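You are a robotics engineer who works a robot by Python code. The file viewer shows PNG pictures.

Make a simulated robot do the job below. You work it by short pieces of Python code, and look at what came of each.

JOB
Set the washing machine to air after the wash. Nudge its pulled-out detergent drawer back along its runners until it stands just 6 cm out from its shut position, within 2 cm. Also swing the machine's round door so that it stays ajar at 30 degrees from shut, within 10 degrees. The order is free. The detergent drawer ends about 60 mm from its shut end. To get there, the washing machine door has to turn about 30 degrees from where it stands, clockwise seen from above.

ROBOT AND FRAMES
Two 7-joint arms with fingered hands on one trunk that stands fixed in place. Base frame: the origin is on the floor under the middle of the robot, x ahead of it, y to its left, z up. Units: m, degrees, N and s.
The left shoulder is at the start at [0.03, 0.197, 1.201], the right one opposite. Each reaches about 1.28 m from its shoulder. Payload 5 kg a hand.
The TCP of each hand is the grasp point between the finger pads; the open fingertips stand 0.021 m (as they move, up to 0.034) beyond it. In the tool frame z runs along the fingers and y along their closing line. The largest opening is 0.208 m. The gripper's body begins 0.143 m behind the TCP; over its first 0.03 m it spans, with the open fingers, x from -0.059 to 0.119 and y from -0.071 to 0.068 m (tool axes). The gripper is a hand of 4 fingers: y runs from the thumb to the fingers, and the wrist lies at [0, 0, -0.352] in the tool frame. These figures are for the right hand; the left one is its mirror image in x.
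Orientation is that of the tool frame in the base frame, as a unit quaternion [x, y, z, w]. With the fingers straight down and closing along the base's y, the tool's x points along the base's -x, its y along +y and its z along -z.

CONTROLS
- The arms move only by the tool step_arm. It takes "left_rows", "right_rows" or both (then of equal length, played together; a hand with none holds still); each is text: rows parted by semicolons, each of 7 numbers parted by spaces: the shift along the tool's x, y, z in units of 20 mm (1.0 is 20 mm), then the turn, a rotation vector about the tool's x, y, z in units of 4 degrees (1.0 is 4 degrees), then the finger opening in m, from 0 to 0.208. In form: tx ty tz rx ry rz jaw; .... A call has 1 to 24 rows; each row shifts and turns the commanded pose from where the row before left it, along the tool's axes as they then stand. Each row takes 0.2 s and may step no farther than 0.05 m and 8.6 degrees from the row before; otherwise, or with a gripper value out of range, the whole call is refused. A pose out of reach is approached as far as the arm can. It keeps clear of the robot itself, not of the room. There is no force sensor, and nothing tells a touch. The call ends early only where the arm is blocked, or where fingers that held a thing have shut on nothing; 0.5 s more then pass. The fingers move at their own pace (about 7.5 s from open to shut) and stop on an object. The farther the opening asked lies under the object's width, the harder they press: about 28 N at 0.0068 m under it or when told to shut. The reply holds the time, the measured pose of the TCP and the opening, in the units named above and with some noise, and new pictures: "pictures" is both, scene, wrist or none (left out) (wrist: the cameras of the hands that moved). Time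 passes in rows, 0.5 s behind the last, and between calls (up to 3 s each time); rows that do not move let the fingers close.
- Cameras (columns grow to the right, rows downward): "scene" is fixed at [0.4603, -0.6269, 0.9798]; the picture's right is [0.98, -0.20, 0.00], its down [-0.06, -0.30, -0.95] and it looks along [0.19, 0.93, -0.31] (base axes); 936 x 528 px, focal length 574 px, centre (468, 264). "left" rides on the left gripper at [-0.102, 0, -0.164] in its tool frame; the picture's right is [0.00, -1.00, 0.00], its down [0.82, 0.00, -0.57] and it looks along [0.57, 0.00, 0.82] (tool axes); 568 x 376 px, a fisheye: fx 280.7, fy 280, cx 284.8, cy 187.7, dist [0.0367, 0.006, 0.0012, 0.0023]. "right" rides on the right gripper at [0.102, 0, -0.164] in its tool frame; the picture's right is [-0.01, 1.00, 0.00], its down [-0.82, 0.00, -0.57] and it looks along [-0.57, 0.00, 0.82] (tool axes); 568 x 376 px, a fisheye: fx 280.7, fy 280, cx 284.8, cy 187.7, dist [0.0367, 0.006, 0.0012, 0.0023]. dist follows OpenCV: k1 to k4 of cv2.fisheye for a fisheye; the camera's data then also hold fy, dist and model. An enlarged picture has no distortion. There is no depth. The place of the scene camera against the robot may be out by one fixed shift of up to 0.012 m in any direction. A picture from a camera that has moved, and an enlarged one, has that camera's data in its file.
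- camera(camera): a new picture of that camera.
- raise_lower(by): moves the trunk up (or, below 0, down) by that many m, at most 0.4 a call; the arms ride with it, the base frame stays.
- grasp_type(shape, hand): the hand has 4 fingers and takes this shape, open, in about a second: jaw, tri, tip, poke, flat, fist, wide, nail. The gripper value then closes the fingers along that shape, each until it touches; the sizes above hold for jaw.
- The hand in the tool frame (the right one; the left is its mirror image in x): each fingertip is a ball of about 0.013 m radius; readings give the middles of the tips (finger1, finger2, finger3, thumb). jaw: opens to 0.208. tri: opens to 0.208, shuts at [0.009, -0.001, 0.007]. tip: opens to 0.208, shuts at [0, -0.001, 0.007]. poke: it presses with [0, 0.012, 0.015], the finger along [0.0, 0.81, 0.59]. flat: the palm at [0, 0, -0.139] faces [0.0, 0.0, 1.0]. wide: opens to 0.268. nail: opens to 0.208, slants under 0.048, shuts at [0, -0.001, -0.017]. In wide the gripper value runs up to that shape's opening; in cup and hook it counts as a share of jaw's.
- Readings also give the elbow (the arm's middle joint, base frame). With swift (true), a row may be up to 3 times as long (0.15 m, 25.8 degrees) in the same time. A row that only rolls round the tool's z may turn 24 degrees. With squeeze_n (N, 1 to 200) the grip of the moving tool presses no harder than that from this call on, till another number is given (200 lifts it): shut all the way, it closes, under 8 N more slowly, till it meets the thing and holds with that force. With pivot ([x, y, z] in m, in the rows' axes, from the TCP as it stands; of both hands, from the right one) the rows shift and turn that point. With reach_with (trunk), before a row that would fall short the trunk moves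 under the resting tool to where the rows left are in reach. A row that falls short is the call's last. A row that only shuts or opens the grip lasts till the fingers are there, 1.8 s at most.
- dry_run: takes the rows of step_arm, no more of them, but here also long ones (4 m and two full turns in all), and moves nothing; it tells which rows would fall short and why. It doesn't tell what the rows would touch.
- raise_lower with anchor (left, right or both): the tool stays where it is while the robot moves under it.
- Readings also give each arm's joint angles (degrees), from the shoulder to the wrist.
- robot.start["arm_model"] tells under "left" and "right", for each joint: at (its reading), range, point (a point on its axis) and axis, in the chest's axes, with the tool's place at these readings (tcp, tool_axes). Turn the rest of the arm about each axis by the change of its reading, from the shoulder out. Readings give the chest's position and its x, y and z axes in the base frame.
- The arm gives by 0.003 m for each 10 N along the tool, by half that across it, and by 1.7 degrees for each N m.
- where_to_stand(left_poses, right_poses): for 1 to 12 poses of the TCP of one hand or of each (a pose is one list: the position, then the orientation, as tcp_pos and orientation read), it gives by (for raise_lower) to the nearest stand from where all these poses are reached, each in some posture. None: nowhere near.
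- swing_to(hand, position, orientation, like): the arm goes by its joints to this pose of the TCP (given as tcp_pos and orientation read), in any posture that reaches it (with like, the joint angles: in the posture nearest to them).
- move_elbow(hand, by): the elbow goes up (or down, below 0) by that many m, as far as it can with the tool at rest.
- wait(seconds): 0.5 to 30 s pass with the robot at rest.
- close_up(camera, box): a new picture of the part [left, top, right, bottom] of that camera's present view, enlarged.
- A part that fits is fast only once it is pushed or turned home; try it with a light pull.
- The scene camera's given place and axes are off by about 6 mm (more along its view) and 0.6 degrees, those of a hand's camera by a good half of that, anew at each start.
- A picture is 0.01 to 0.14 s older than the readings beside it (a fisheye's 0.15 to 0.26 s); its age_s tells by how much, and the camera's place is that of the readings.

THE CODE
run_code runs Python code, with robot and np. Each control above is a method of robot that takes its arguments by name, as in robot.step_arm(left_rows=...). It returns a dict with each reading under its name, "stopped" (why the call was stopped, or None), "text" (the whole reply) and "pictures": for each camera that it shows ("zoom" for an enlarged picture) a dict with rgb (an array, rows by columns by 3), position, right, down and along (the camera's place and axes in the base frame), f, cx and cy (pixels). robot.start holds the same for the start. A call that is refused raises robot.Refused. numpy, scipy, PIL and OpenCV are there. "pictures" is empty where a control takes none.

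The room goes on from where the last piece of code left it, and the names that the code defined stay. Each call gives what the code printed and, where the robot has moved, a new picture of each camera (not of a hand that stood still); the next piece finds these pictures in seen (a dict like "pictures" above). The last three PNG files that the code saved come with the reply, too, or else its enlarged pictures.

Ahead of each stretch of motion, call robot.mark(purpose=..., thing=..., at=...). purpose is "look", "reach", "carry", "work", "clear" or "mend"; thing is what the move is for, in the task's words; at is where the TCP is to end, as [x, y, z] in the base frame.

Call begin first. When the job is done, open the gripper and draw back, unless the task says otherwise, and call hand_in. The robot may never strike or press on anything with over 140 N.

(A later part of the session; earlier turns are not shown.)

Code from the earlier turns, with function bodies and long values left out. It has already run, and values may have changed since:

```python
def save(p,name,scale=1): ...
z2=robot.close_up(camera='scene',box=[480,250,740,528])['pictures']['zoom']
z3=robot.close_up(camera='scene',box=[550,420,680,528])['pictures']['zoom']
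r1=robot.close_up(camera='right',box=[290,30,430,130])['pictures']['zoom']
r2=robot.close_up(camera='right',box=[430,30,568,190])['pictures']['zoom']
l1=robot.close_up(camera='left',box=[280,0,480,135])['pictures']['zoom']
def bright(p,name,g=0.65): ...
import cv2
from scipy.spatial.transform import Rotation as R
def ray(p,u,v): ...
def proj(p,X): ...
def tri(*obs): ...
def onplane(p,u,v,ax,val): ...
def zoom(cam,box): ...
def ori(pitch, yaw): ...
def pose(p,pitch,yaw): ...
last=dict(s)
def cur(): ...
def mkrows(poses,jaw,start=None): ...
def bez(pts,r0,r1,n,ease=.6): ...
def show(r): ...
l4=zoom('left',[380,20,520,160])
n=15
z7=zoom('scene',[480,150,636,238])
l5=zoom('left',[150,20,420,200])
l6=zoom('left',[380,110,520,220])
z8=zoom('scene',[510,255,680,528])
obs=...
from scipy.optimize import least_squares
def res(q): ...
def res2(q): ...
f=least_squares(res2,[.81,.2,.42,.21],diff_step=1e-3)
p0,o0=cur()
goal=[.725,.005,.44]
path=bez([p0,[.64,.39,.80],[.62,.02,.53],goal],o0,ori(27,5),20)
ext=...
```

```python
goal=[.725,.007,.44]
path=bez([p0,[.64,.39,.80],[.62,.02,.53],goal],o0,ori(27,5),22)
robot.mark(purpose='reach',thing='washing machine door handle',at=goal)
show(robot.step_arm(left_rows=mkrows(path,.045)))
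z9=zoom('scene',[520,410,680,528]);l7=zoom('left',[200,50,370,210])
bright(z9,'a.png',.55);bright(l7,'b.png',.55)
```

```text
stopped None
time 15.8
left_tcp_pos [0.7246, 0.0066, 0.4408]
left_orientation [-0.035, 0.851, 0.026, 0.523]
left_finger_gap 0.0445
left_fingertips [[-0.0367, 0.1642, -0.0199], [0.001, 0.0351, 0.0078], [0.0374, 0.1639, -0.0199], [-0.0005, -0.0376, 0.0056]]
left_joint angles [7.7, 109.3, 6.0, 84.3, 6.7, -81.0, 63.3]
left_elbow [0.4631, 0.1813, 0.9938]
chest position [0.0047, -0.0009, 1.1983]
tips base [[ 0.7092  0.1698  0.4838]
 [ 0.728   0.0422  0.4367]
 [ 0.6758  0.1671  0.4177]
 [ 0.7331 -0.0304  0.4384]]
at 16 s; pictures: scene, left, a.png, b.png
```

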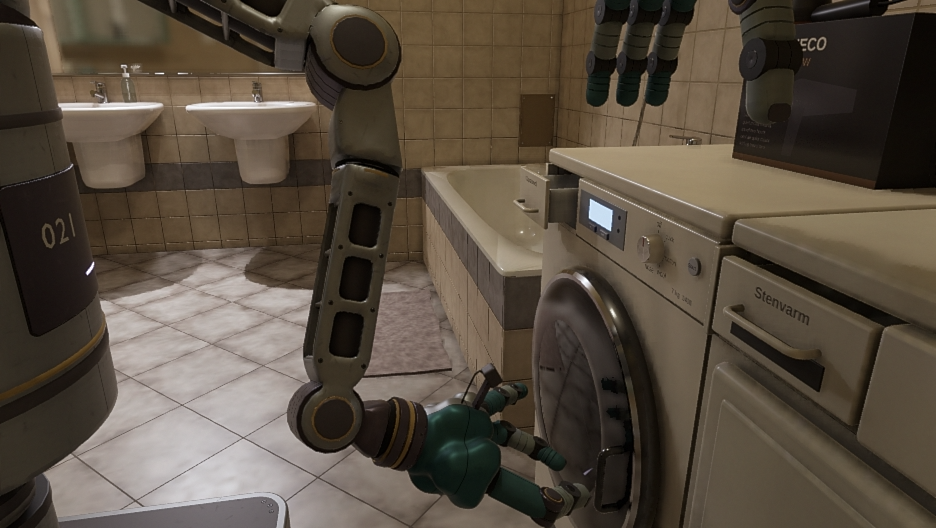

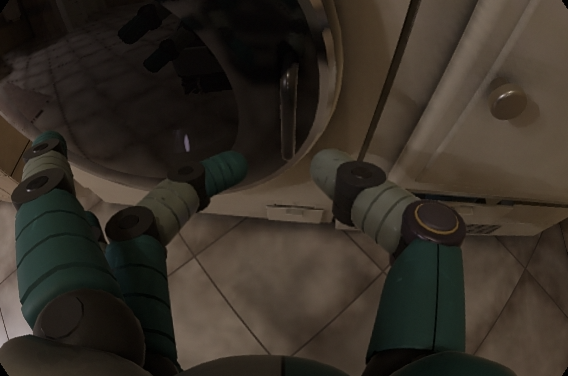

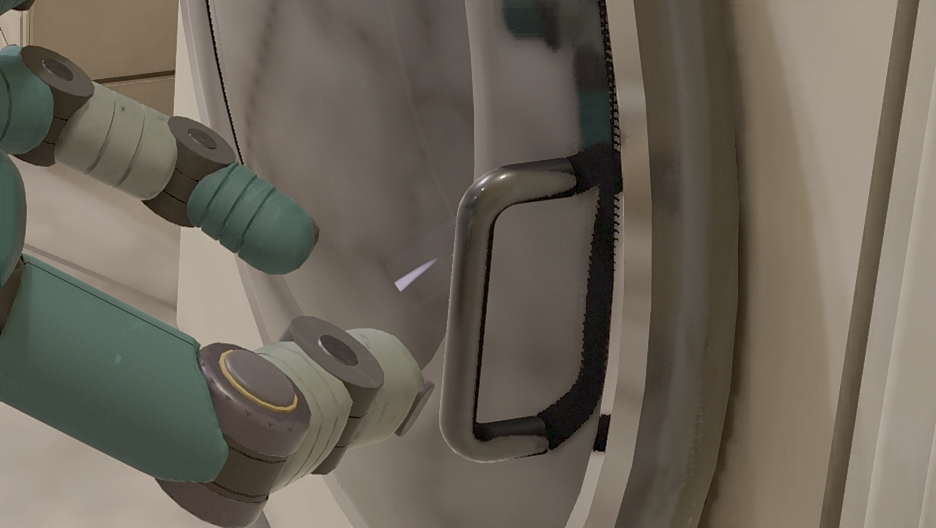

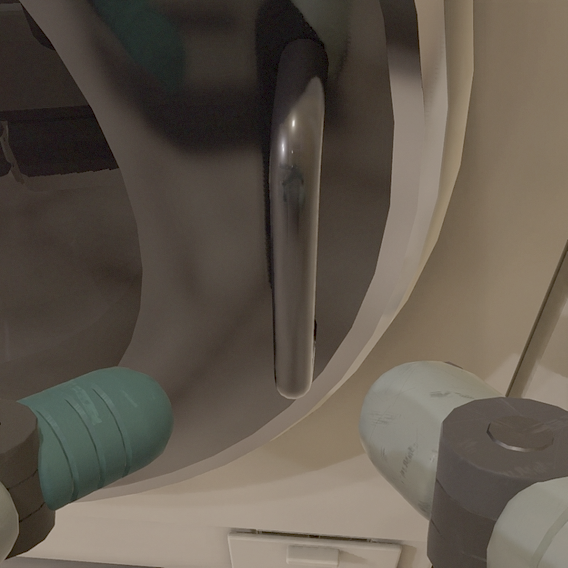

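```python
p,o=cur();T=p+o.apply(np.array(last['left_fingertips']))
print('proj tips scene',proj(z9,T[1]),proj(z9,T[3]),'hand',proj(l7,T[1]),proj(l7,T[3]))
print('finger',tri((z9,279,237),(l7,124,416)),T[1])
print('thumb',tri((z9,385,386),(l7,413,416)),T[3])
print('bar up',tri((z9,484,195),(l7,295,150)),'lo',tri((z9,463,438),(l7,293,378)),'base',tri((z9,574,176),(l7,303,62)))
print('bar mid',onplane(z9,467,310,1,.011),onplane(z9,450,310,1,.011),onplane(z9,485,310,1,.011))
print('finger seen',onplane(z9,279,237,1,T[1][1]))
```

```text
proj tips scene [279.975  253.0723] [378.3083 398.2981] hand [140.3861 422.213 ] [449.694  422.6946]
finger (array([0.7282, 0.0456, 0.4399]), array([0.0007, 0.0007])) [0.728  0.0422 0.4367]
thumb (array([ 0.7379, -0.0222,  0.4347]), array([0.001, 0.001])) [ 0.7331 -0.0304  0.4384]
bar up (array([0.7819, 0.0104, 0.4733]), array([0.001, 0.001])) lo (array([0.7825, 0.0102, 0.3811]), array([0.0003, 0.0003])) base (array([0.8125, 0.0113, 0.4745]), array([0.0018, 0.0018]))
bar mid [0.7802 0.011  0.4306] [0.7743 0.011  0.4315] [0.7865 0.011  0.4296]
finger seen [0.7274 0.0422 0.443 ]
at 16 s; pictures: none, as the robot has not moved
```

```python
p0,o0=cur();goal=[.781,.0045,.427]
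path=bez([p0,[.755,.003,.429],goal],o0,ori(27,5),6)
robot.mark(purpose='reach',thing='washing machine door handle',at=goal)
rows=mkrows(path,[.045,.042,.038,.036,.034,.030])+'; 0 0 0 0 0 0 0'
show(robot.step_arm(left_rows=rows))
z10=zoom('scene',[520,410,680,528]);l8=zoom('left',[200,90,370,250])
bright(z10,'a.png',.55);bright(l8,'b.png',.55)
```

```text
stopped None
time 18.0
left_tcp_pos [0.7775, 0.0046, 0.4237]
left_orientation [-0.035, 0.853, 0.022, 0.52]
left_finger_gap 0.0218
left_fingertips [[-0.0374, 0.1373, 0.0007], [-0.0002, 0.015, 0.0041], [0.037, 0.1354, 0.0003], [-0.0004, -0.0193, 0.0014]]
left_joint angles [7.6, 110.6, 6.5, 75.5, 6.7, -73.0, 62.3]
left_elbow [0.4622, 0.1751, 0.9882]
chest position [0.0045, -0.0009, 1.1983]
tips base [[ 0.7839  0.1429  0.4568]
 [ 0.78    0.0199  0.422 ]
 [ 0.7497  0.1382  0.3908]
 [ 0.7805 -0.0145  0.4234]]
at 18 s; pictures: scene, left, a.png, b.png
```

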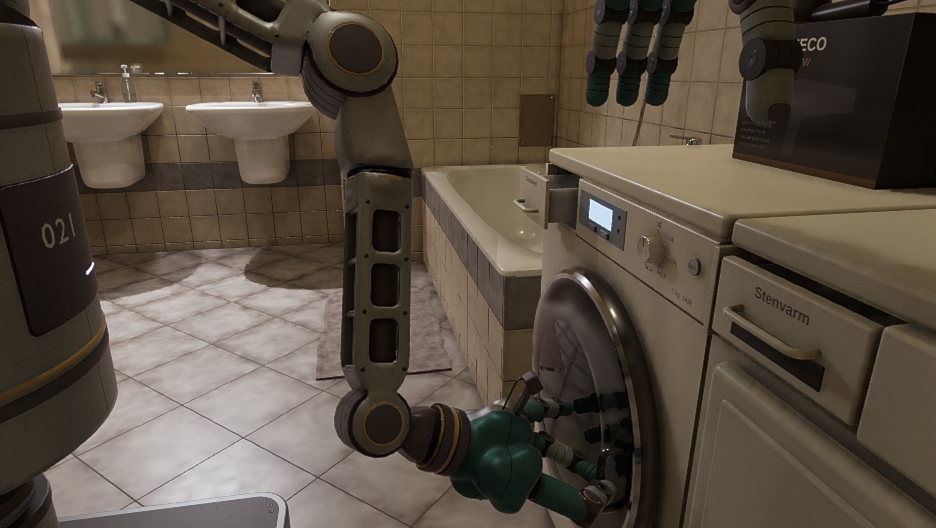

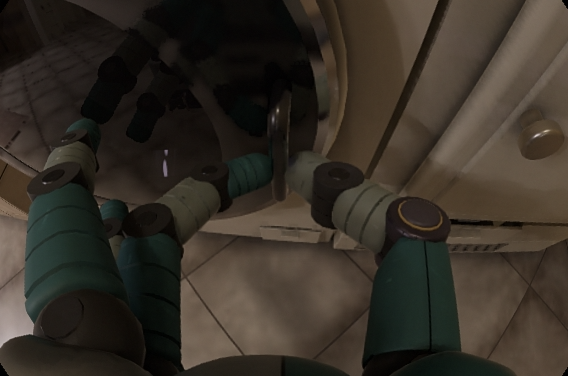

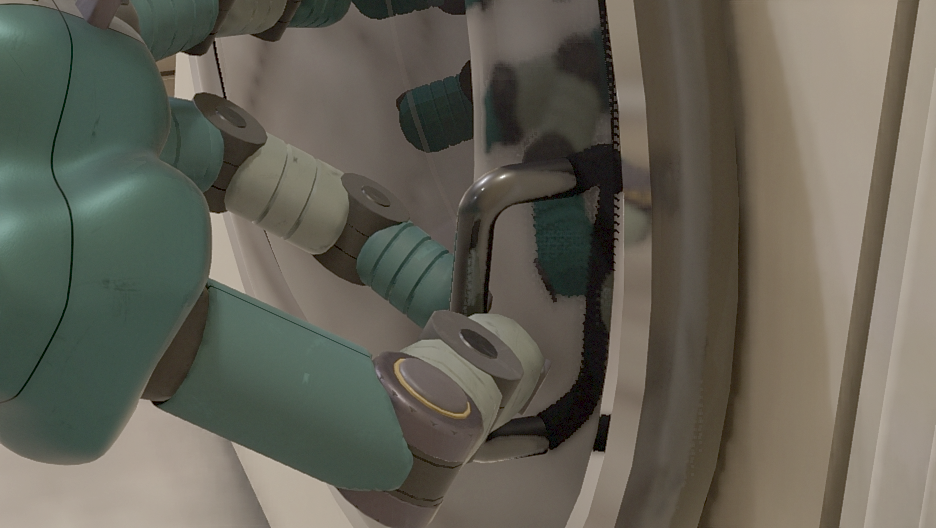

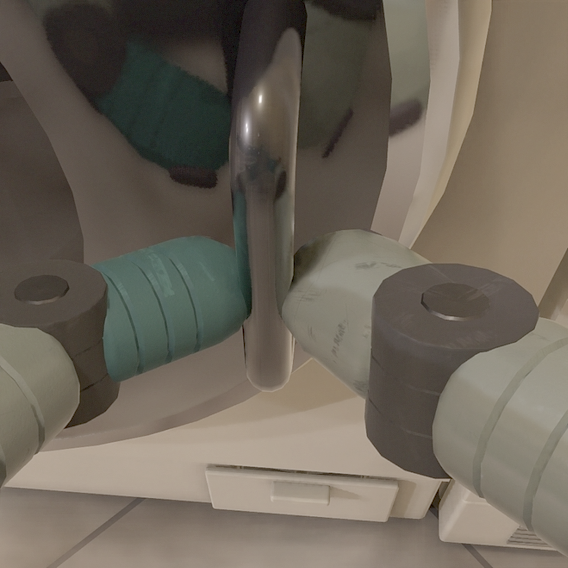

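```python
r=robot.camera(camera='left');print(r['text'])
z11=zoom('scene',[570,445,650,510]);r4=zoom('right',[295,35,365,105])
bright(z11,'a.png',.5);bright(r4,'b.png',.5)
```

```text
taken
at 18 s; pictures: a.png, b.png
```

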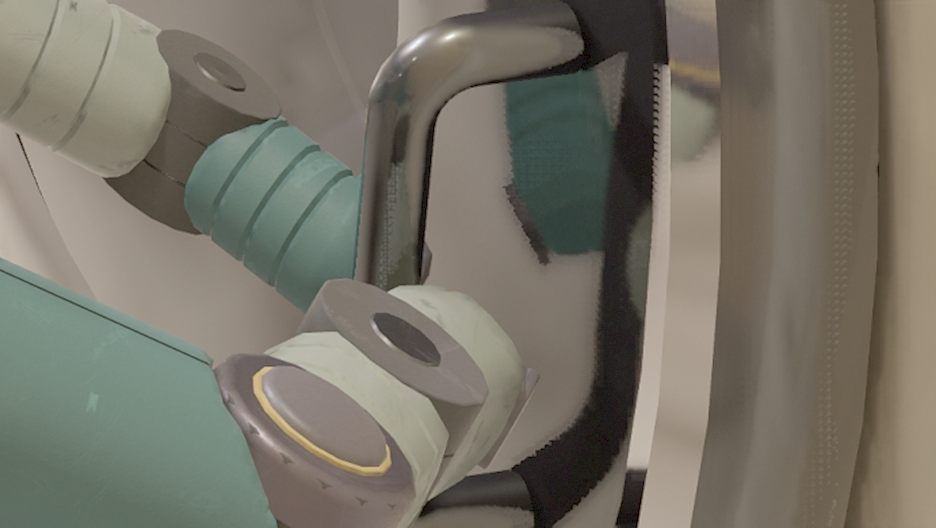

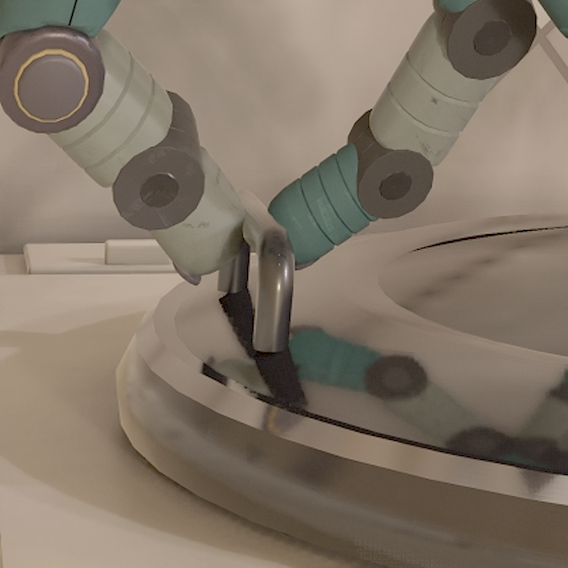

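```python
H=np.array([.838,.452,0]);G0,O0=cur();T0=G0+O0.apply(np.array(last['left_fingertips']))
def arc(a,H,G=G0,O=O0):
    r=R.from_euler('z',-a,degrees=True);return H+r.apply(G-H),r*O
path=[arc(a,H) for a in (.4,1.1,2.1,3.4,5,7,9.2,11.4,13.4,15)]
robot.mark(purpose='work',thing='washing machine door',at=[float(x) for x in arc(30,H)[0]])
show(robot.step_arm(left_rows=mkrows(path,0)))
print('aim',path[-1][0],path[-1][1].as_quat())
r5=zoom('right',[290,0,500,130]);bright(r5,'a.png',.55)
```

```text
stopped None
time 20.5
left_tcp_pos [0.6651, 0.0342, 0.426]
left_orientation [0.078, 0.849, -0.05, 0.52]
left_finger_gap 0.0152
left_fingertips [[-0.037, 0.1231, 0.0061], [-0.0006, 0.0127, 0.0061], [0.0376, 0.1239, 0.0056], [0.0002, -0.0201, 0.0041]]
left_joint angles [10.6, 107.2, -6.0, 92.0, -10.8, -81.4, 70.1]
left_elbow [0.464, 0.2142, 0.9991]
chest position [0.0046, -0.0009, 1.1978]
tips base [[0.7097 0.1512 0.4557]
 [0.6731 0.0456 0.4237]
 [0.6761 0.1581 0.3895]
 [0.6649 0.0138 0.424 ]]
aim [0.6638 0.0355 0.4237] [ 0.0766  0.8504 -0.0461  0.5185]
at 21 s; pictures: scene, left, a.png
```

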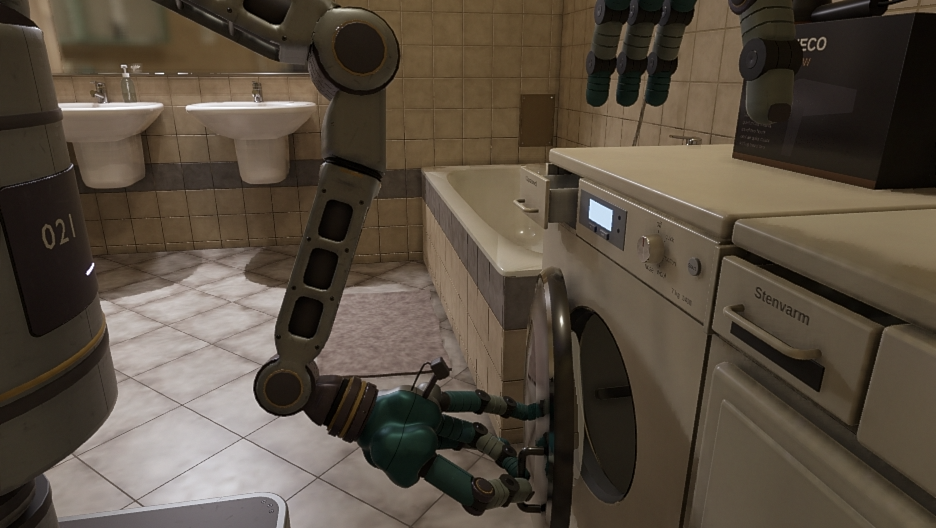

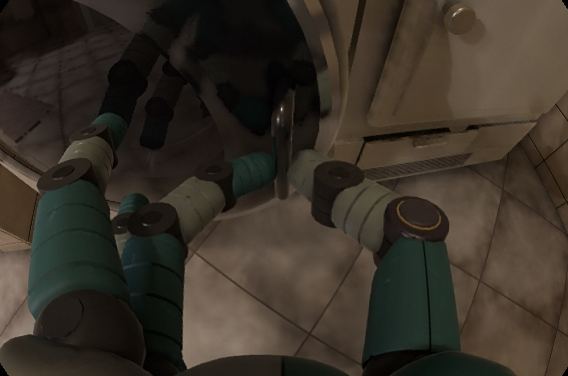

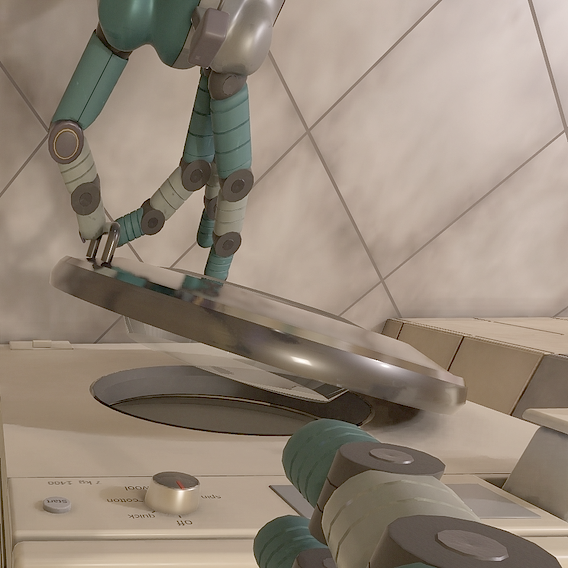

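```python
H=np.array([.829,.452,0]);G1=G0.copy();G1[2]=.4255
path=[]
for a in (16.3,18.2,20.4,22.7,24.9,26.8,28.3,29.4,30):
    q,o=arc(a,H,G1);path.append((q,R.from_euler('z',3*(a-15)/15,degrees=True)*o))
robot.mark(purpose='work',thing='washing machine door',at=[float(x) for x in path[-1][0]])
show(robot.step_arm(left_rows=mkrows(path,0)))
print('aim',path[-1][0],path[-1][1].as_quat())
z12=zoom('scene',[380,400,580,528]);bright(z12,'b.png',.55)
r6=zoom('right',[290,0,500,130]);bright(r6,'a.png',.55)
```

```text
stopped None
time 22.9
left_tcp_pos [0.562, 0.0897, 0.4254]
left_orientation [0.162, 0.839, -0.099, 0.51]
left_finger_gap 0.0136
left_fingertips [[-0.037, 0.1252, 0.006], [0.0004, 0.0145, 0.0058], [0.0376, 0.1239, 0.0056], [0.0002, -0.0201, 0.0041]]
left_joint angles [14.2, 107.1, -18.4, 100.4, -25.4, -89.7, 73.0]
left_elbow [0.4598, 0.2484, 0.9888]
chest position [0.0049, -0.0007, 1.1985]
tips base [[0.6294 0.1976 0.4554]
 [0.572  0.1013 0.4224]
 [0.5967 0.2092 0.3893]
 [0.5578 0.0697 0.4234]]
aim [0.5607 0.0903 0.4255] [ 0.1651  0.8377 -0.1     0.5108]
at 23 s; pictures: scene, left, b.png, a.png
```

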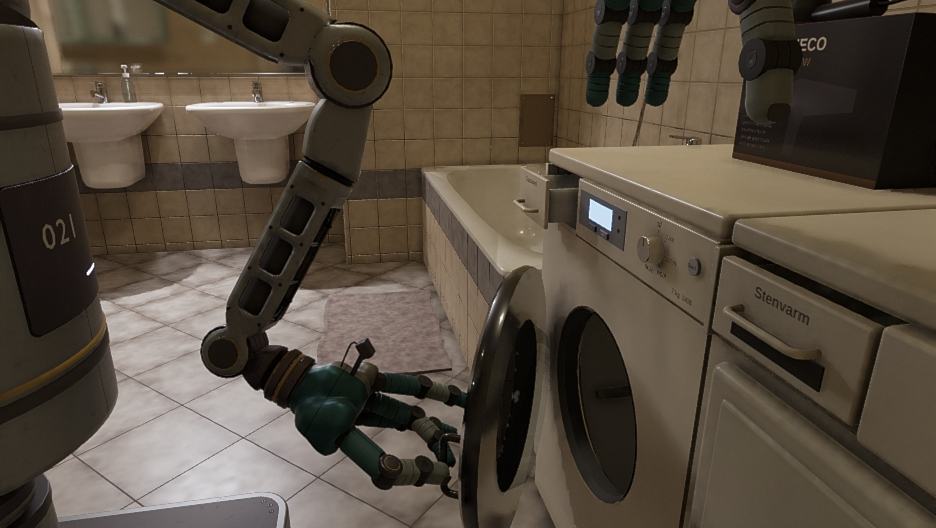

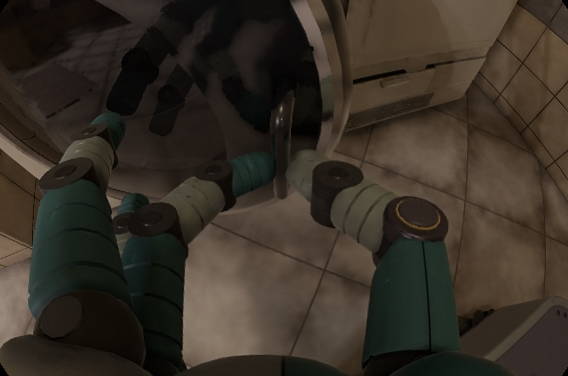

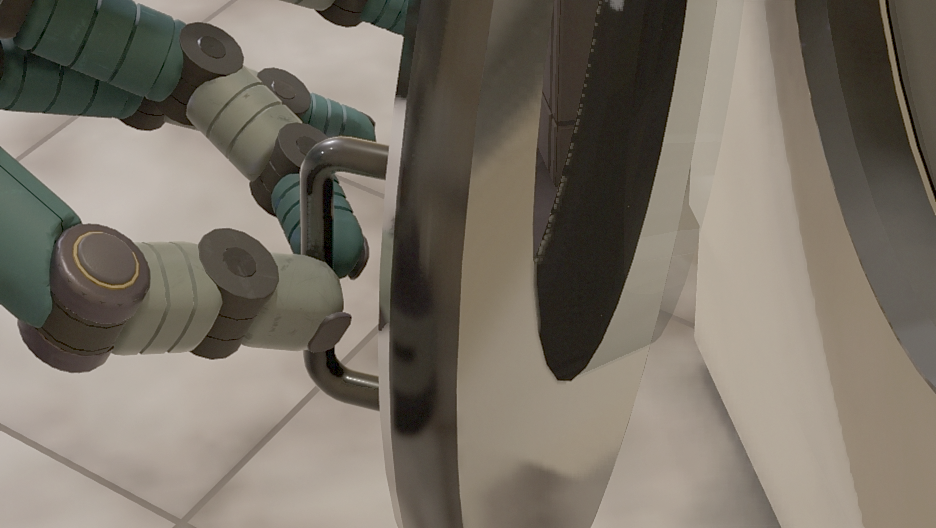

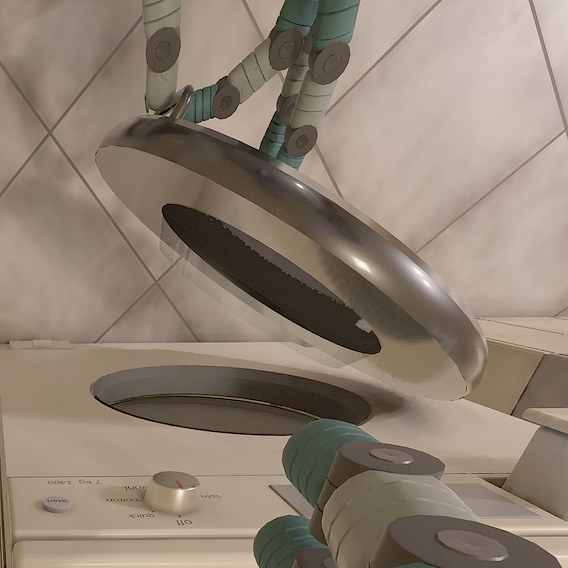

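```python
p0,o0=cur();goal=[.465,.125,.505]
path=bez([p0,p0+o0.apply([0,0,-.07]),goal],o0,ori(35,-22),9)
rows='0 0 0 0 0 0 0.04; '+mkrows(path,.12)
d=robot.dry_run(left_rows=rows);print(d['text'])
if d['text'].startswith('every row is in reach'):
    robot.mark(purpose='clear',thing='washing machine door',at=goal)
    show(robot.step_arm(left_rows=rows))
    z13=zoom('scene',[380,400,580,528]);bright(z13,'b.png',.55)
    r7=zoom('right',[290,0,500,130]);bright(r7,'a.png',.55)
    z14=zoom('scene',[480,150,636,238]);bright(z14,'c.png')
```

```text
every row is in reach
left fingertips at the last pose, as now bent (base frame): [[0.537, 0.233, 0.531], [0.476, 0.138, 0.5], [0.497, 0.248, 0.47], [0.462, 0.107, 0.501]]
stopped None
time 27.0
left_tcp_pos [0.4658, 0.1291, 0.5024]
left_orientation [0.168, 0.87, -0.086, 0.455]
left_finger_gap 0.1186
left_fingertips [[-0.0373, 0.1646, -0.0201], [0.0002, 0.0719, 0.0079], [0.0369, 0.1639, -0.0193], [0.0009, -0.075, 0.0059]]
left_joint angles [12.6, 100.1, -22.0, 122.0, -25.3, -97.3, 69.9]
left_elbow [0.4783, 0.2658, 1.0447]
chest position [0.0048, 0.0017, 1.1991]
tips base [[0.5312 0.2801 0.545 ]
 [0.4984 0.1935 0.498 ]
 [0.4923 0.2951 0.4837]
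 [0.442  0.0579 0.498 ]]
at 27 s; pictures: scene, left, b.png, a.png, c.png
```

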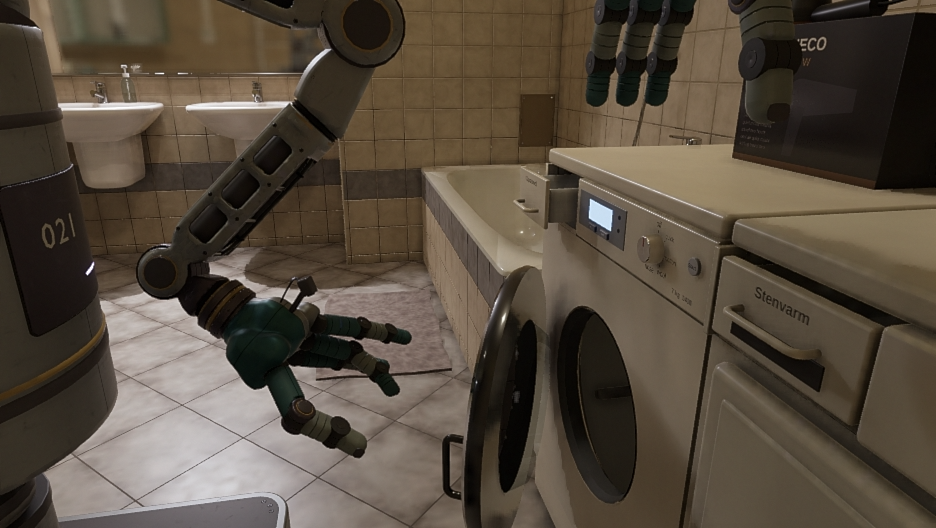

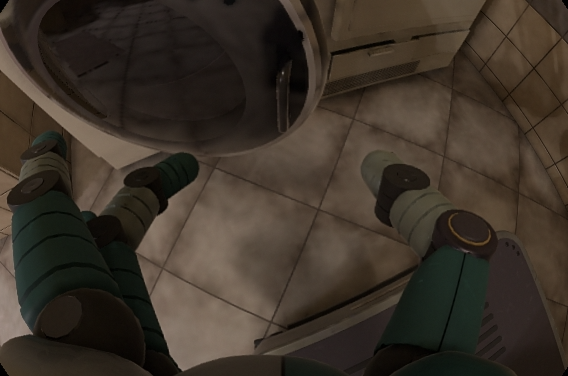

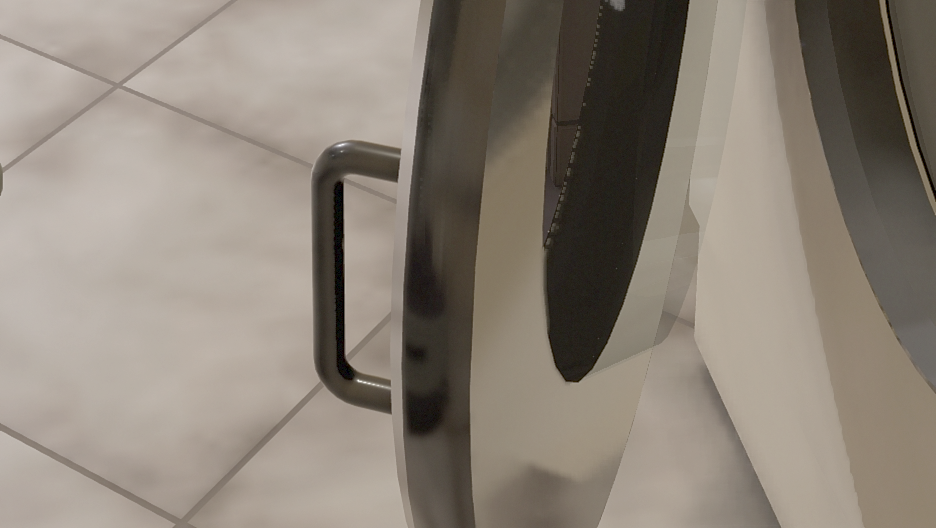

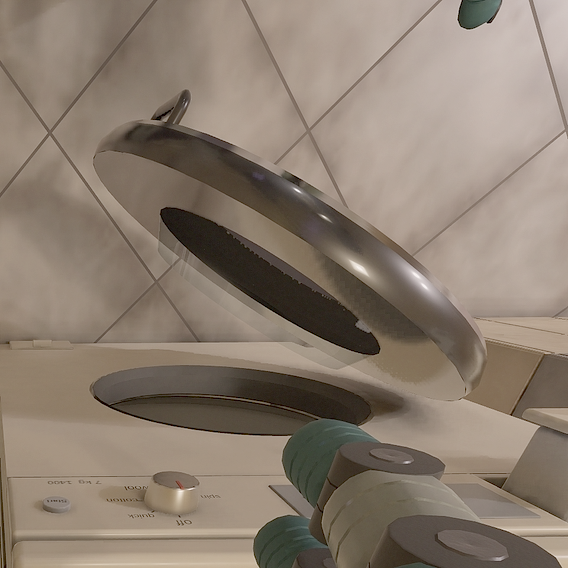

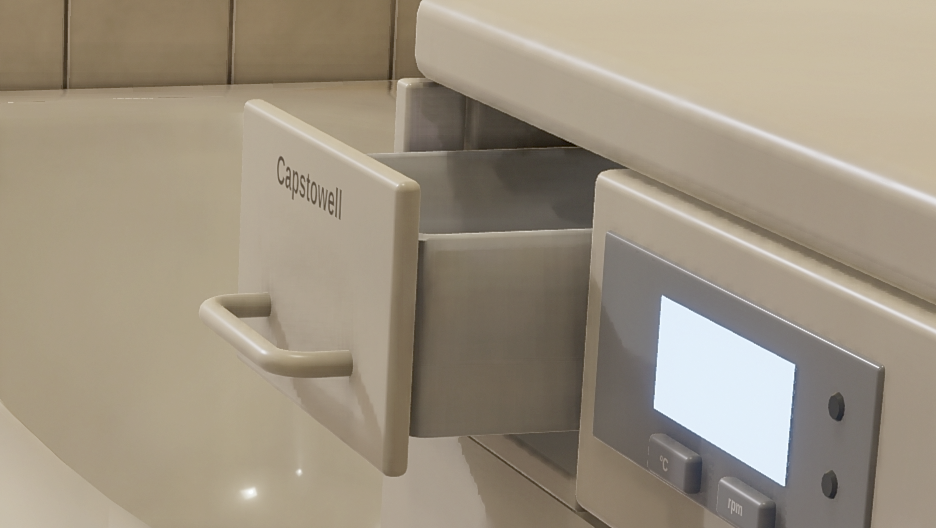

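```python
a,_=tri((z3,410,163),(r1,143,250));b,e=tri((z13,334,163),(r7,186,96));print(a,b,e)
f=lambda x:np.degrees(np.arctan2(*(x-H)[[1,0]]))
print('door angle',f(a)-f(b))
print('drawer out',onplane(z14,595,177,1,.325)[0]-onplane(z14,394,189,1,.325)[0],onplane(z14,397,83,1,.49)[0]-onplane(z14,244,104,1,.485)[0])
robot.wait(seconds=1)
z15=zoom('scene',[380,400,580,528]);bright(z15,'a.png',.55)
g=lambda z:z['rgb'][120:430,290:480].mean(2).astype(np.float32)
print('shift px',cv2.phaseCorrelate(g(z13),g(z15)))
```

```text
[ 0.7756 -0.0017  0.4843] [0.571  0.0789 0.4791] [0.0005 0.0005]
door angle 27.94929205366452
drawer out 0.06179587965764566 0.05498774360183267
shift px ((0.002728037717332654, -0.017106920933912306), 0.9928770985764762)
at 28 s; pictures: scene, a.png
```

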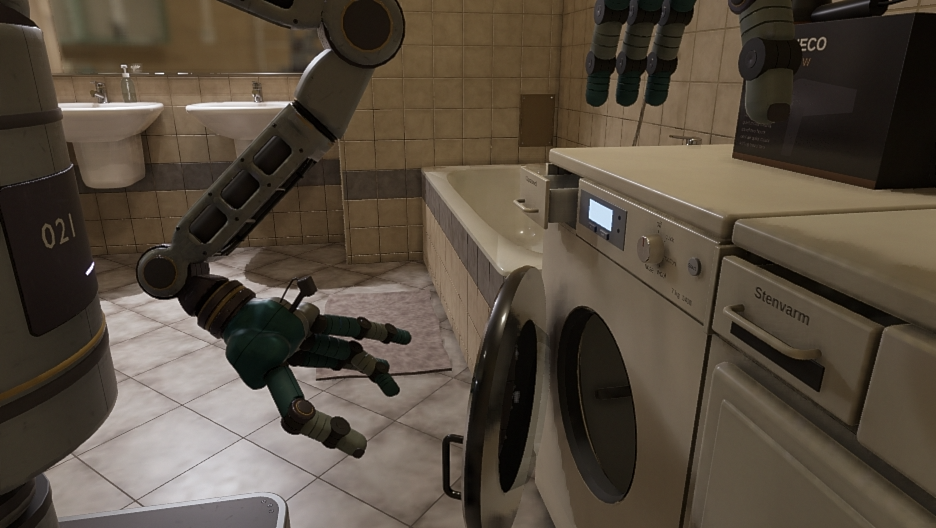

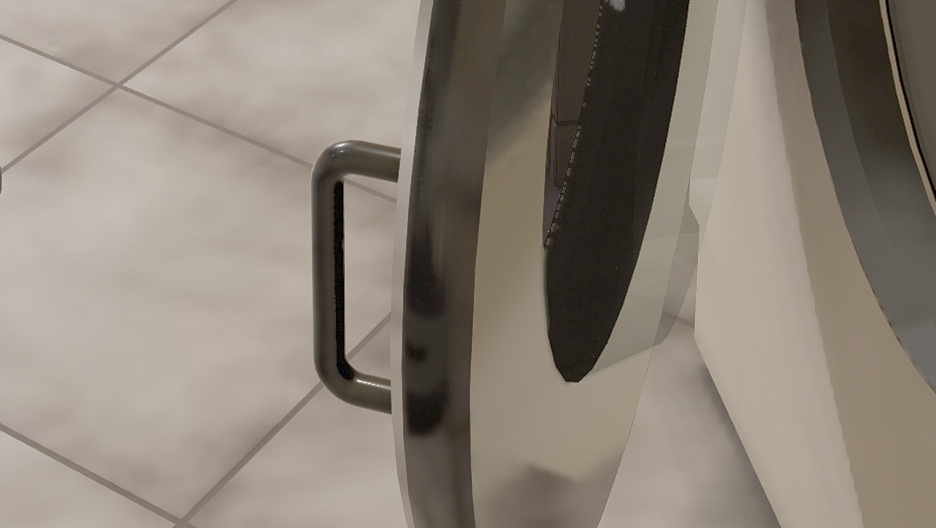

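Request:
hand_in()

```text
Handed in.
```

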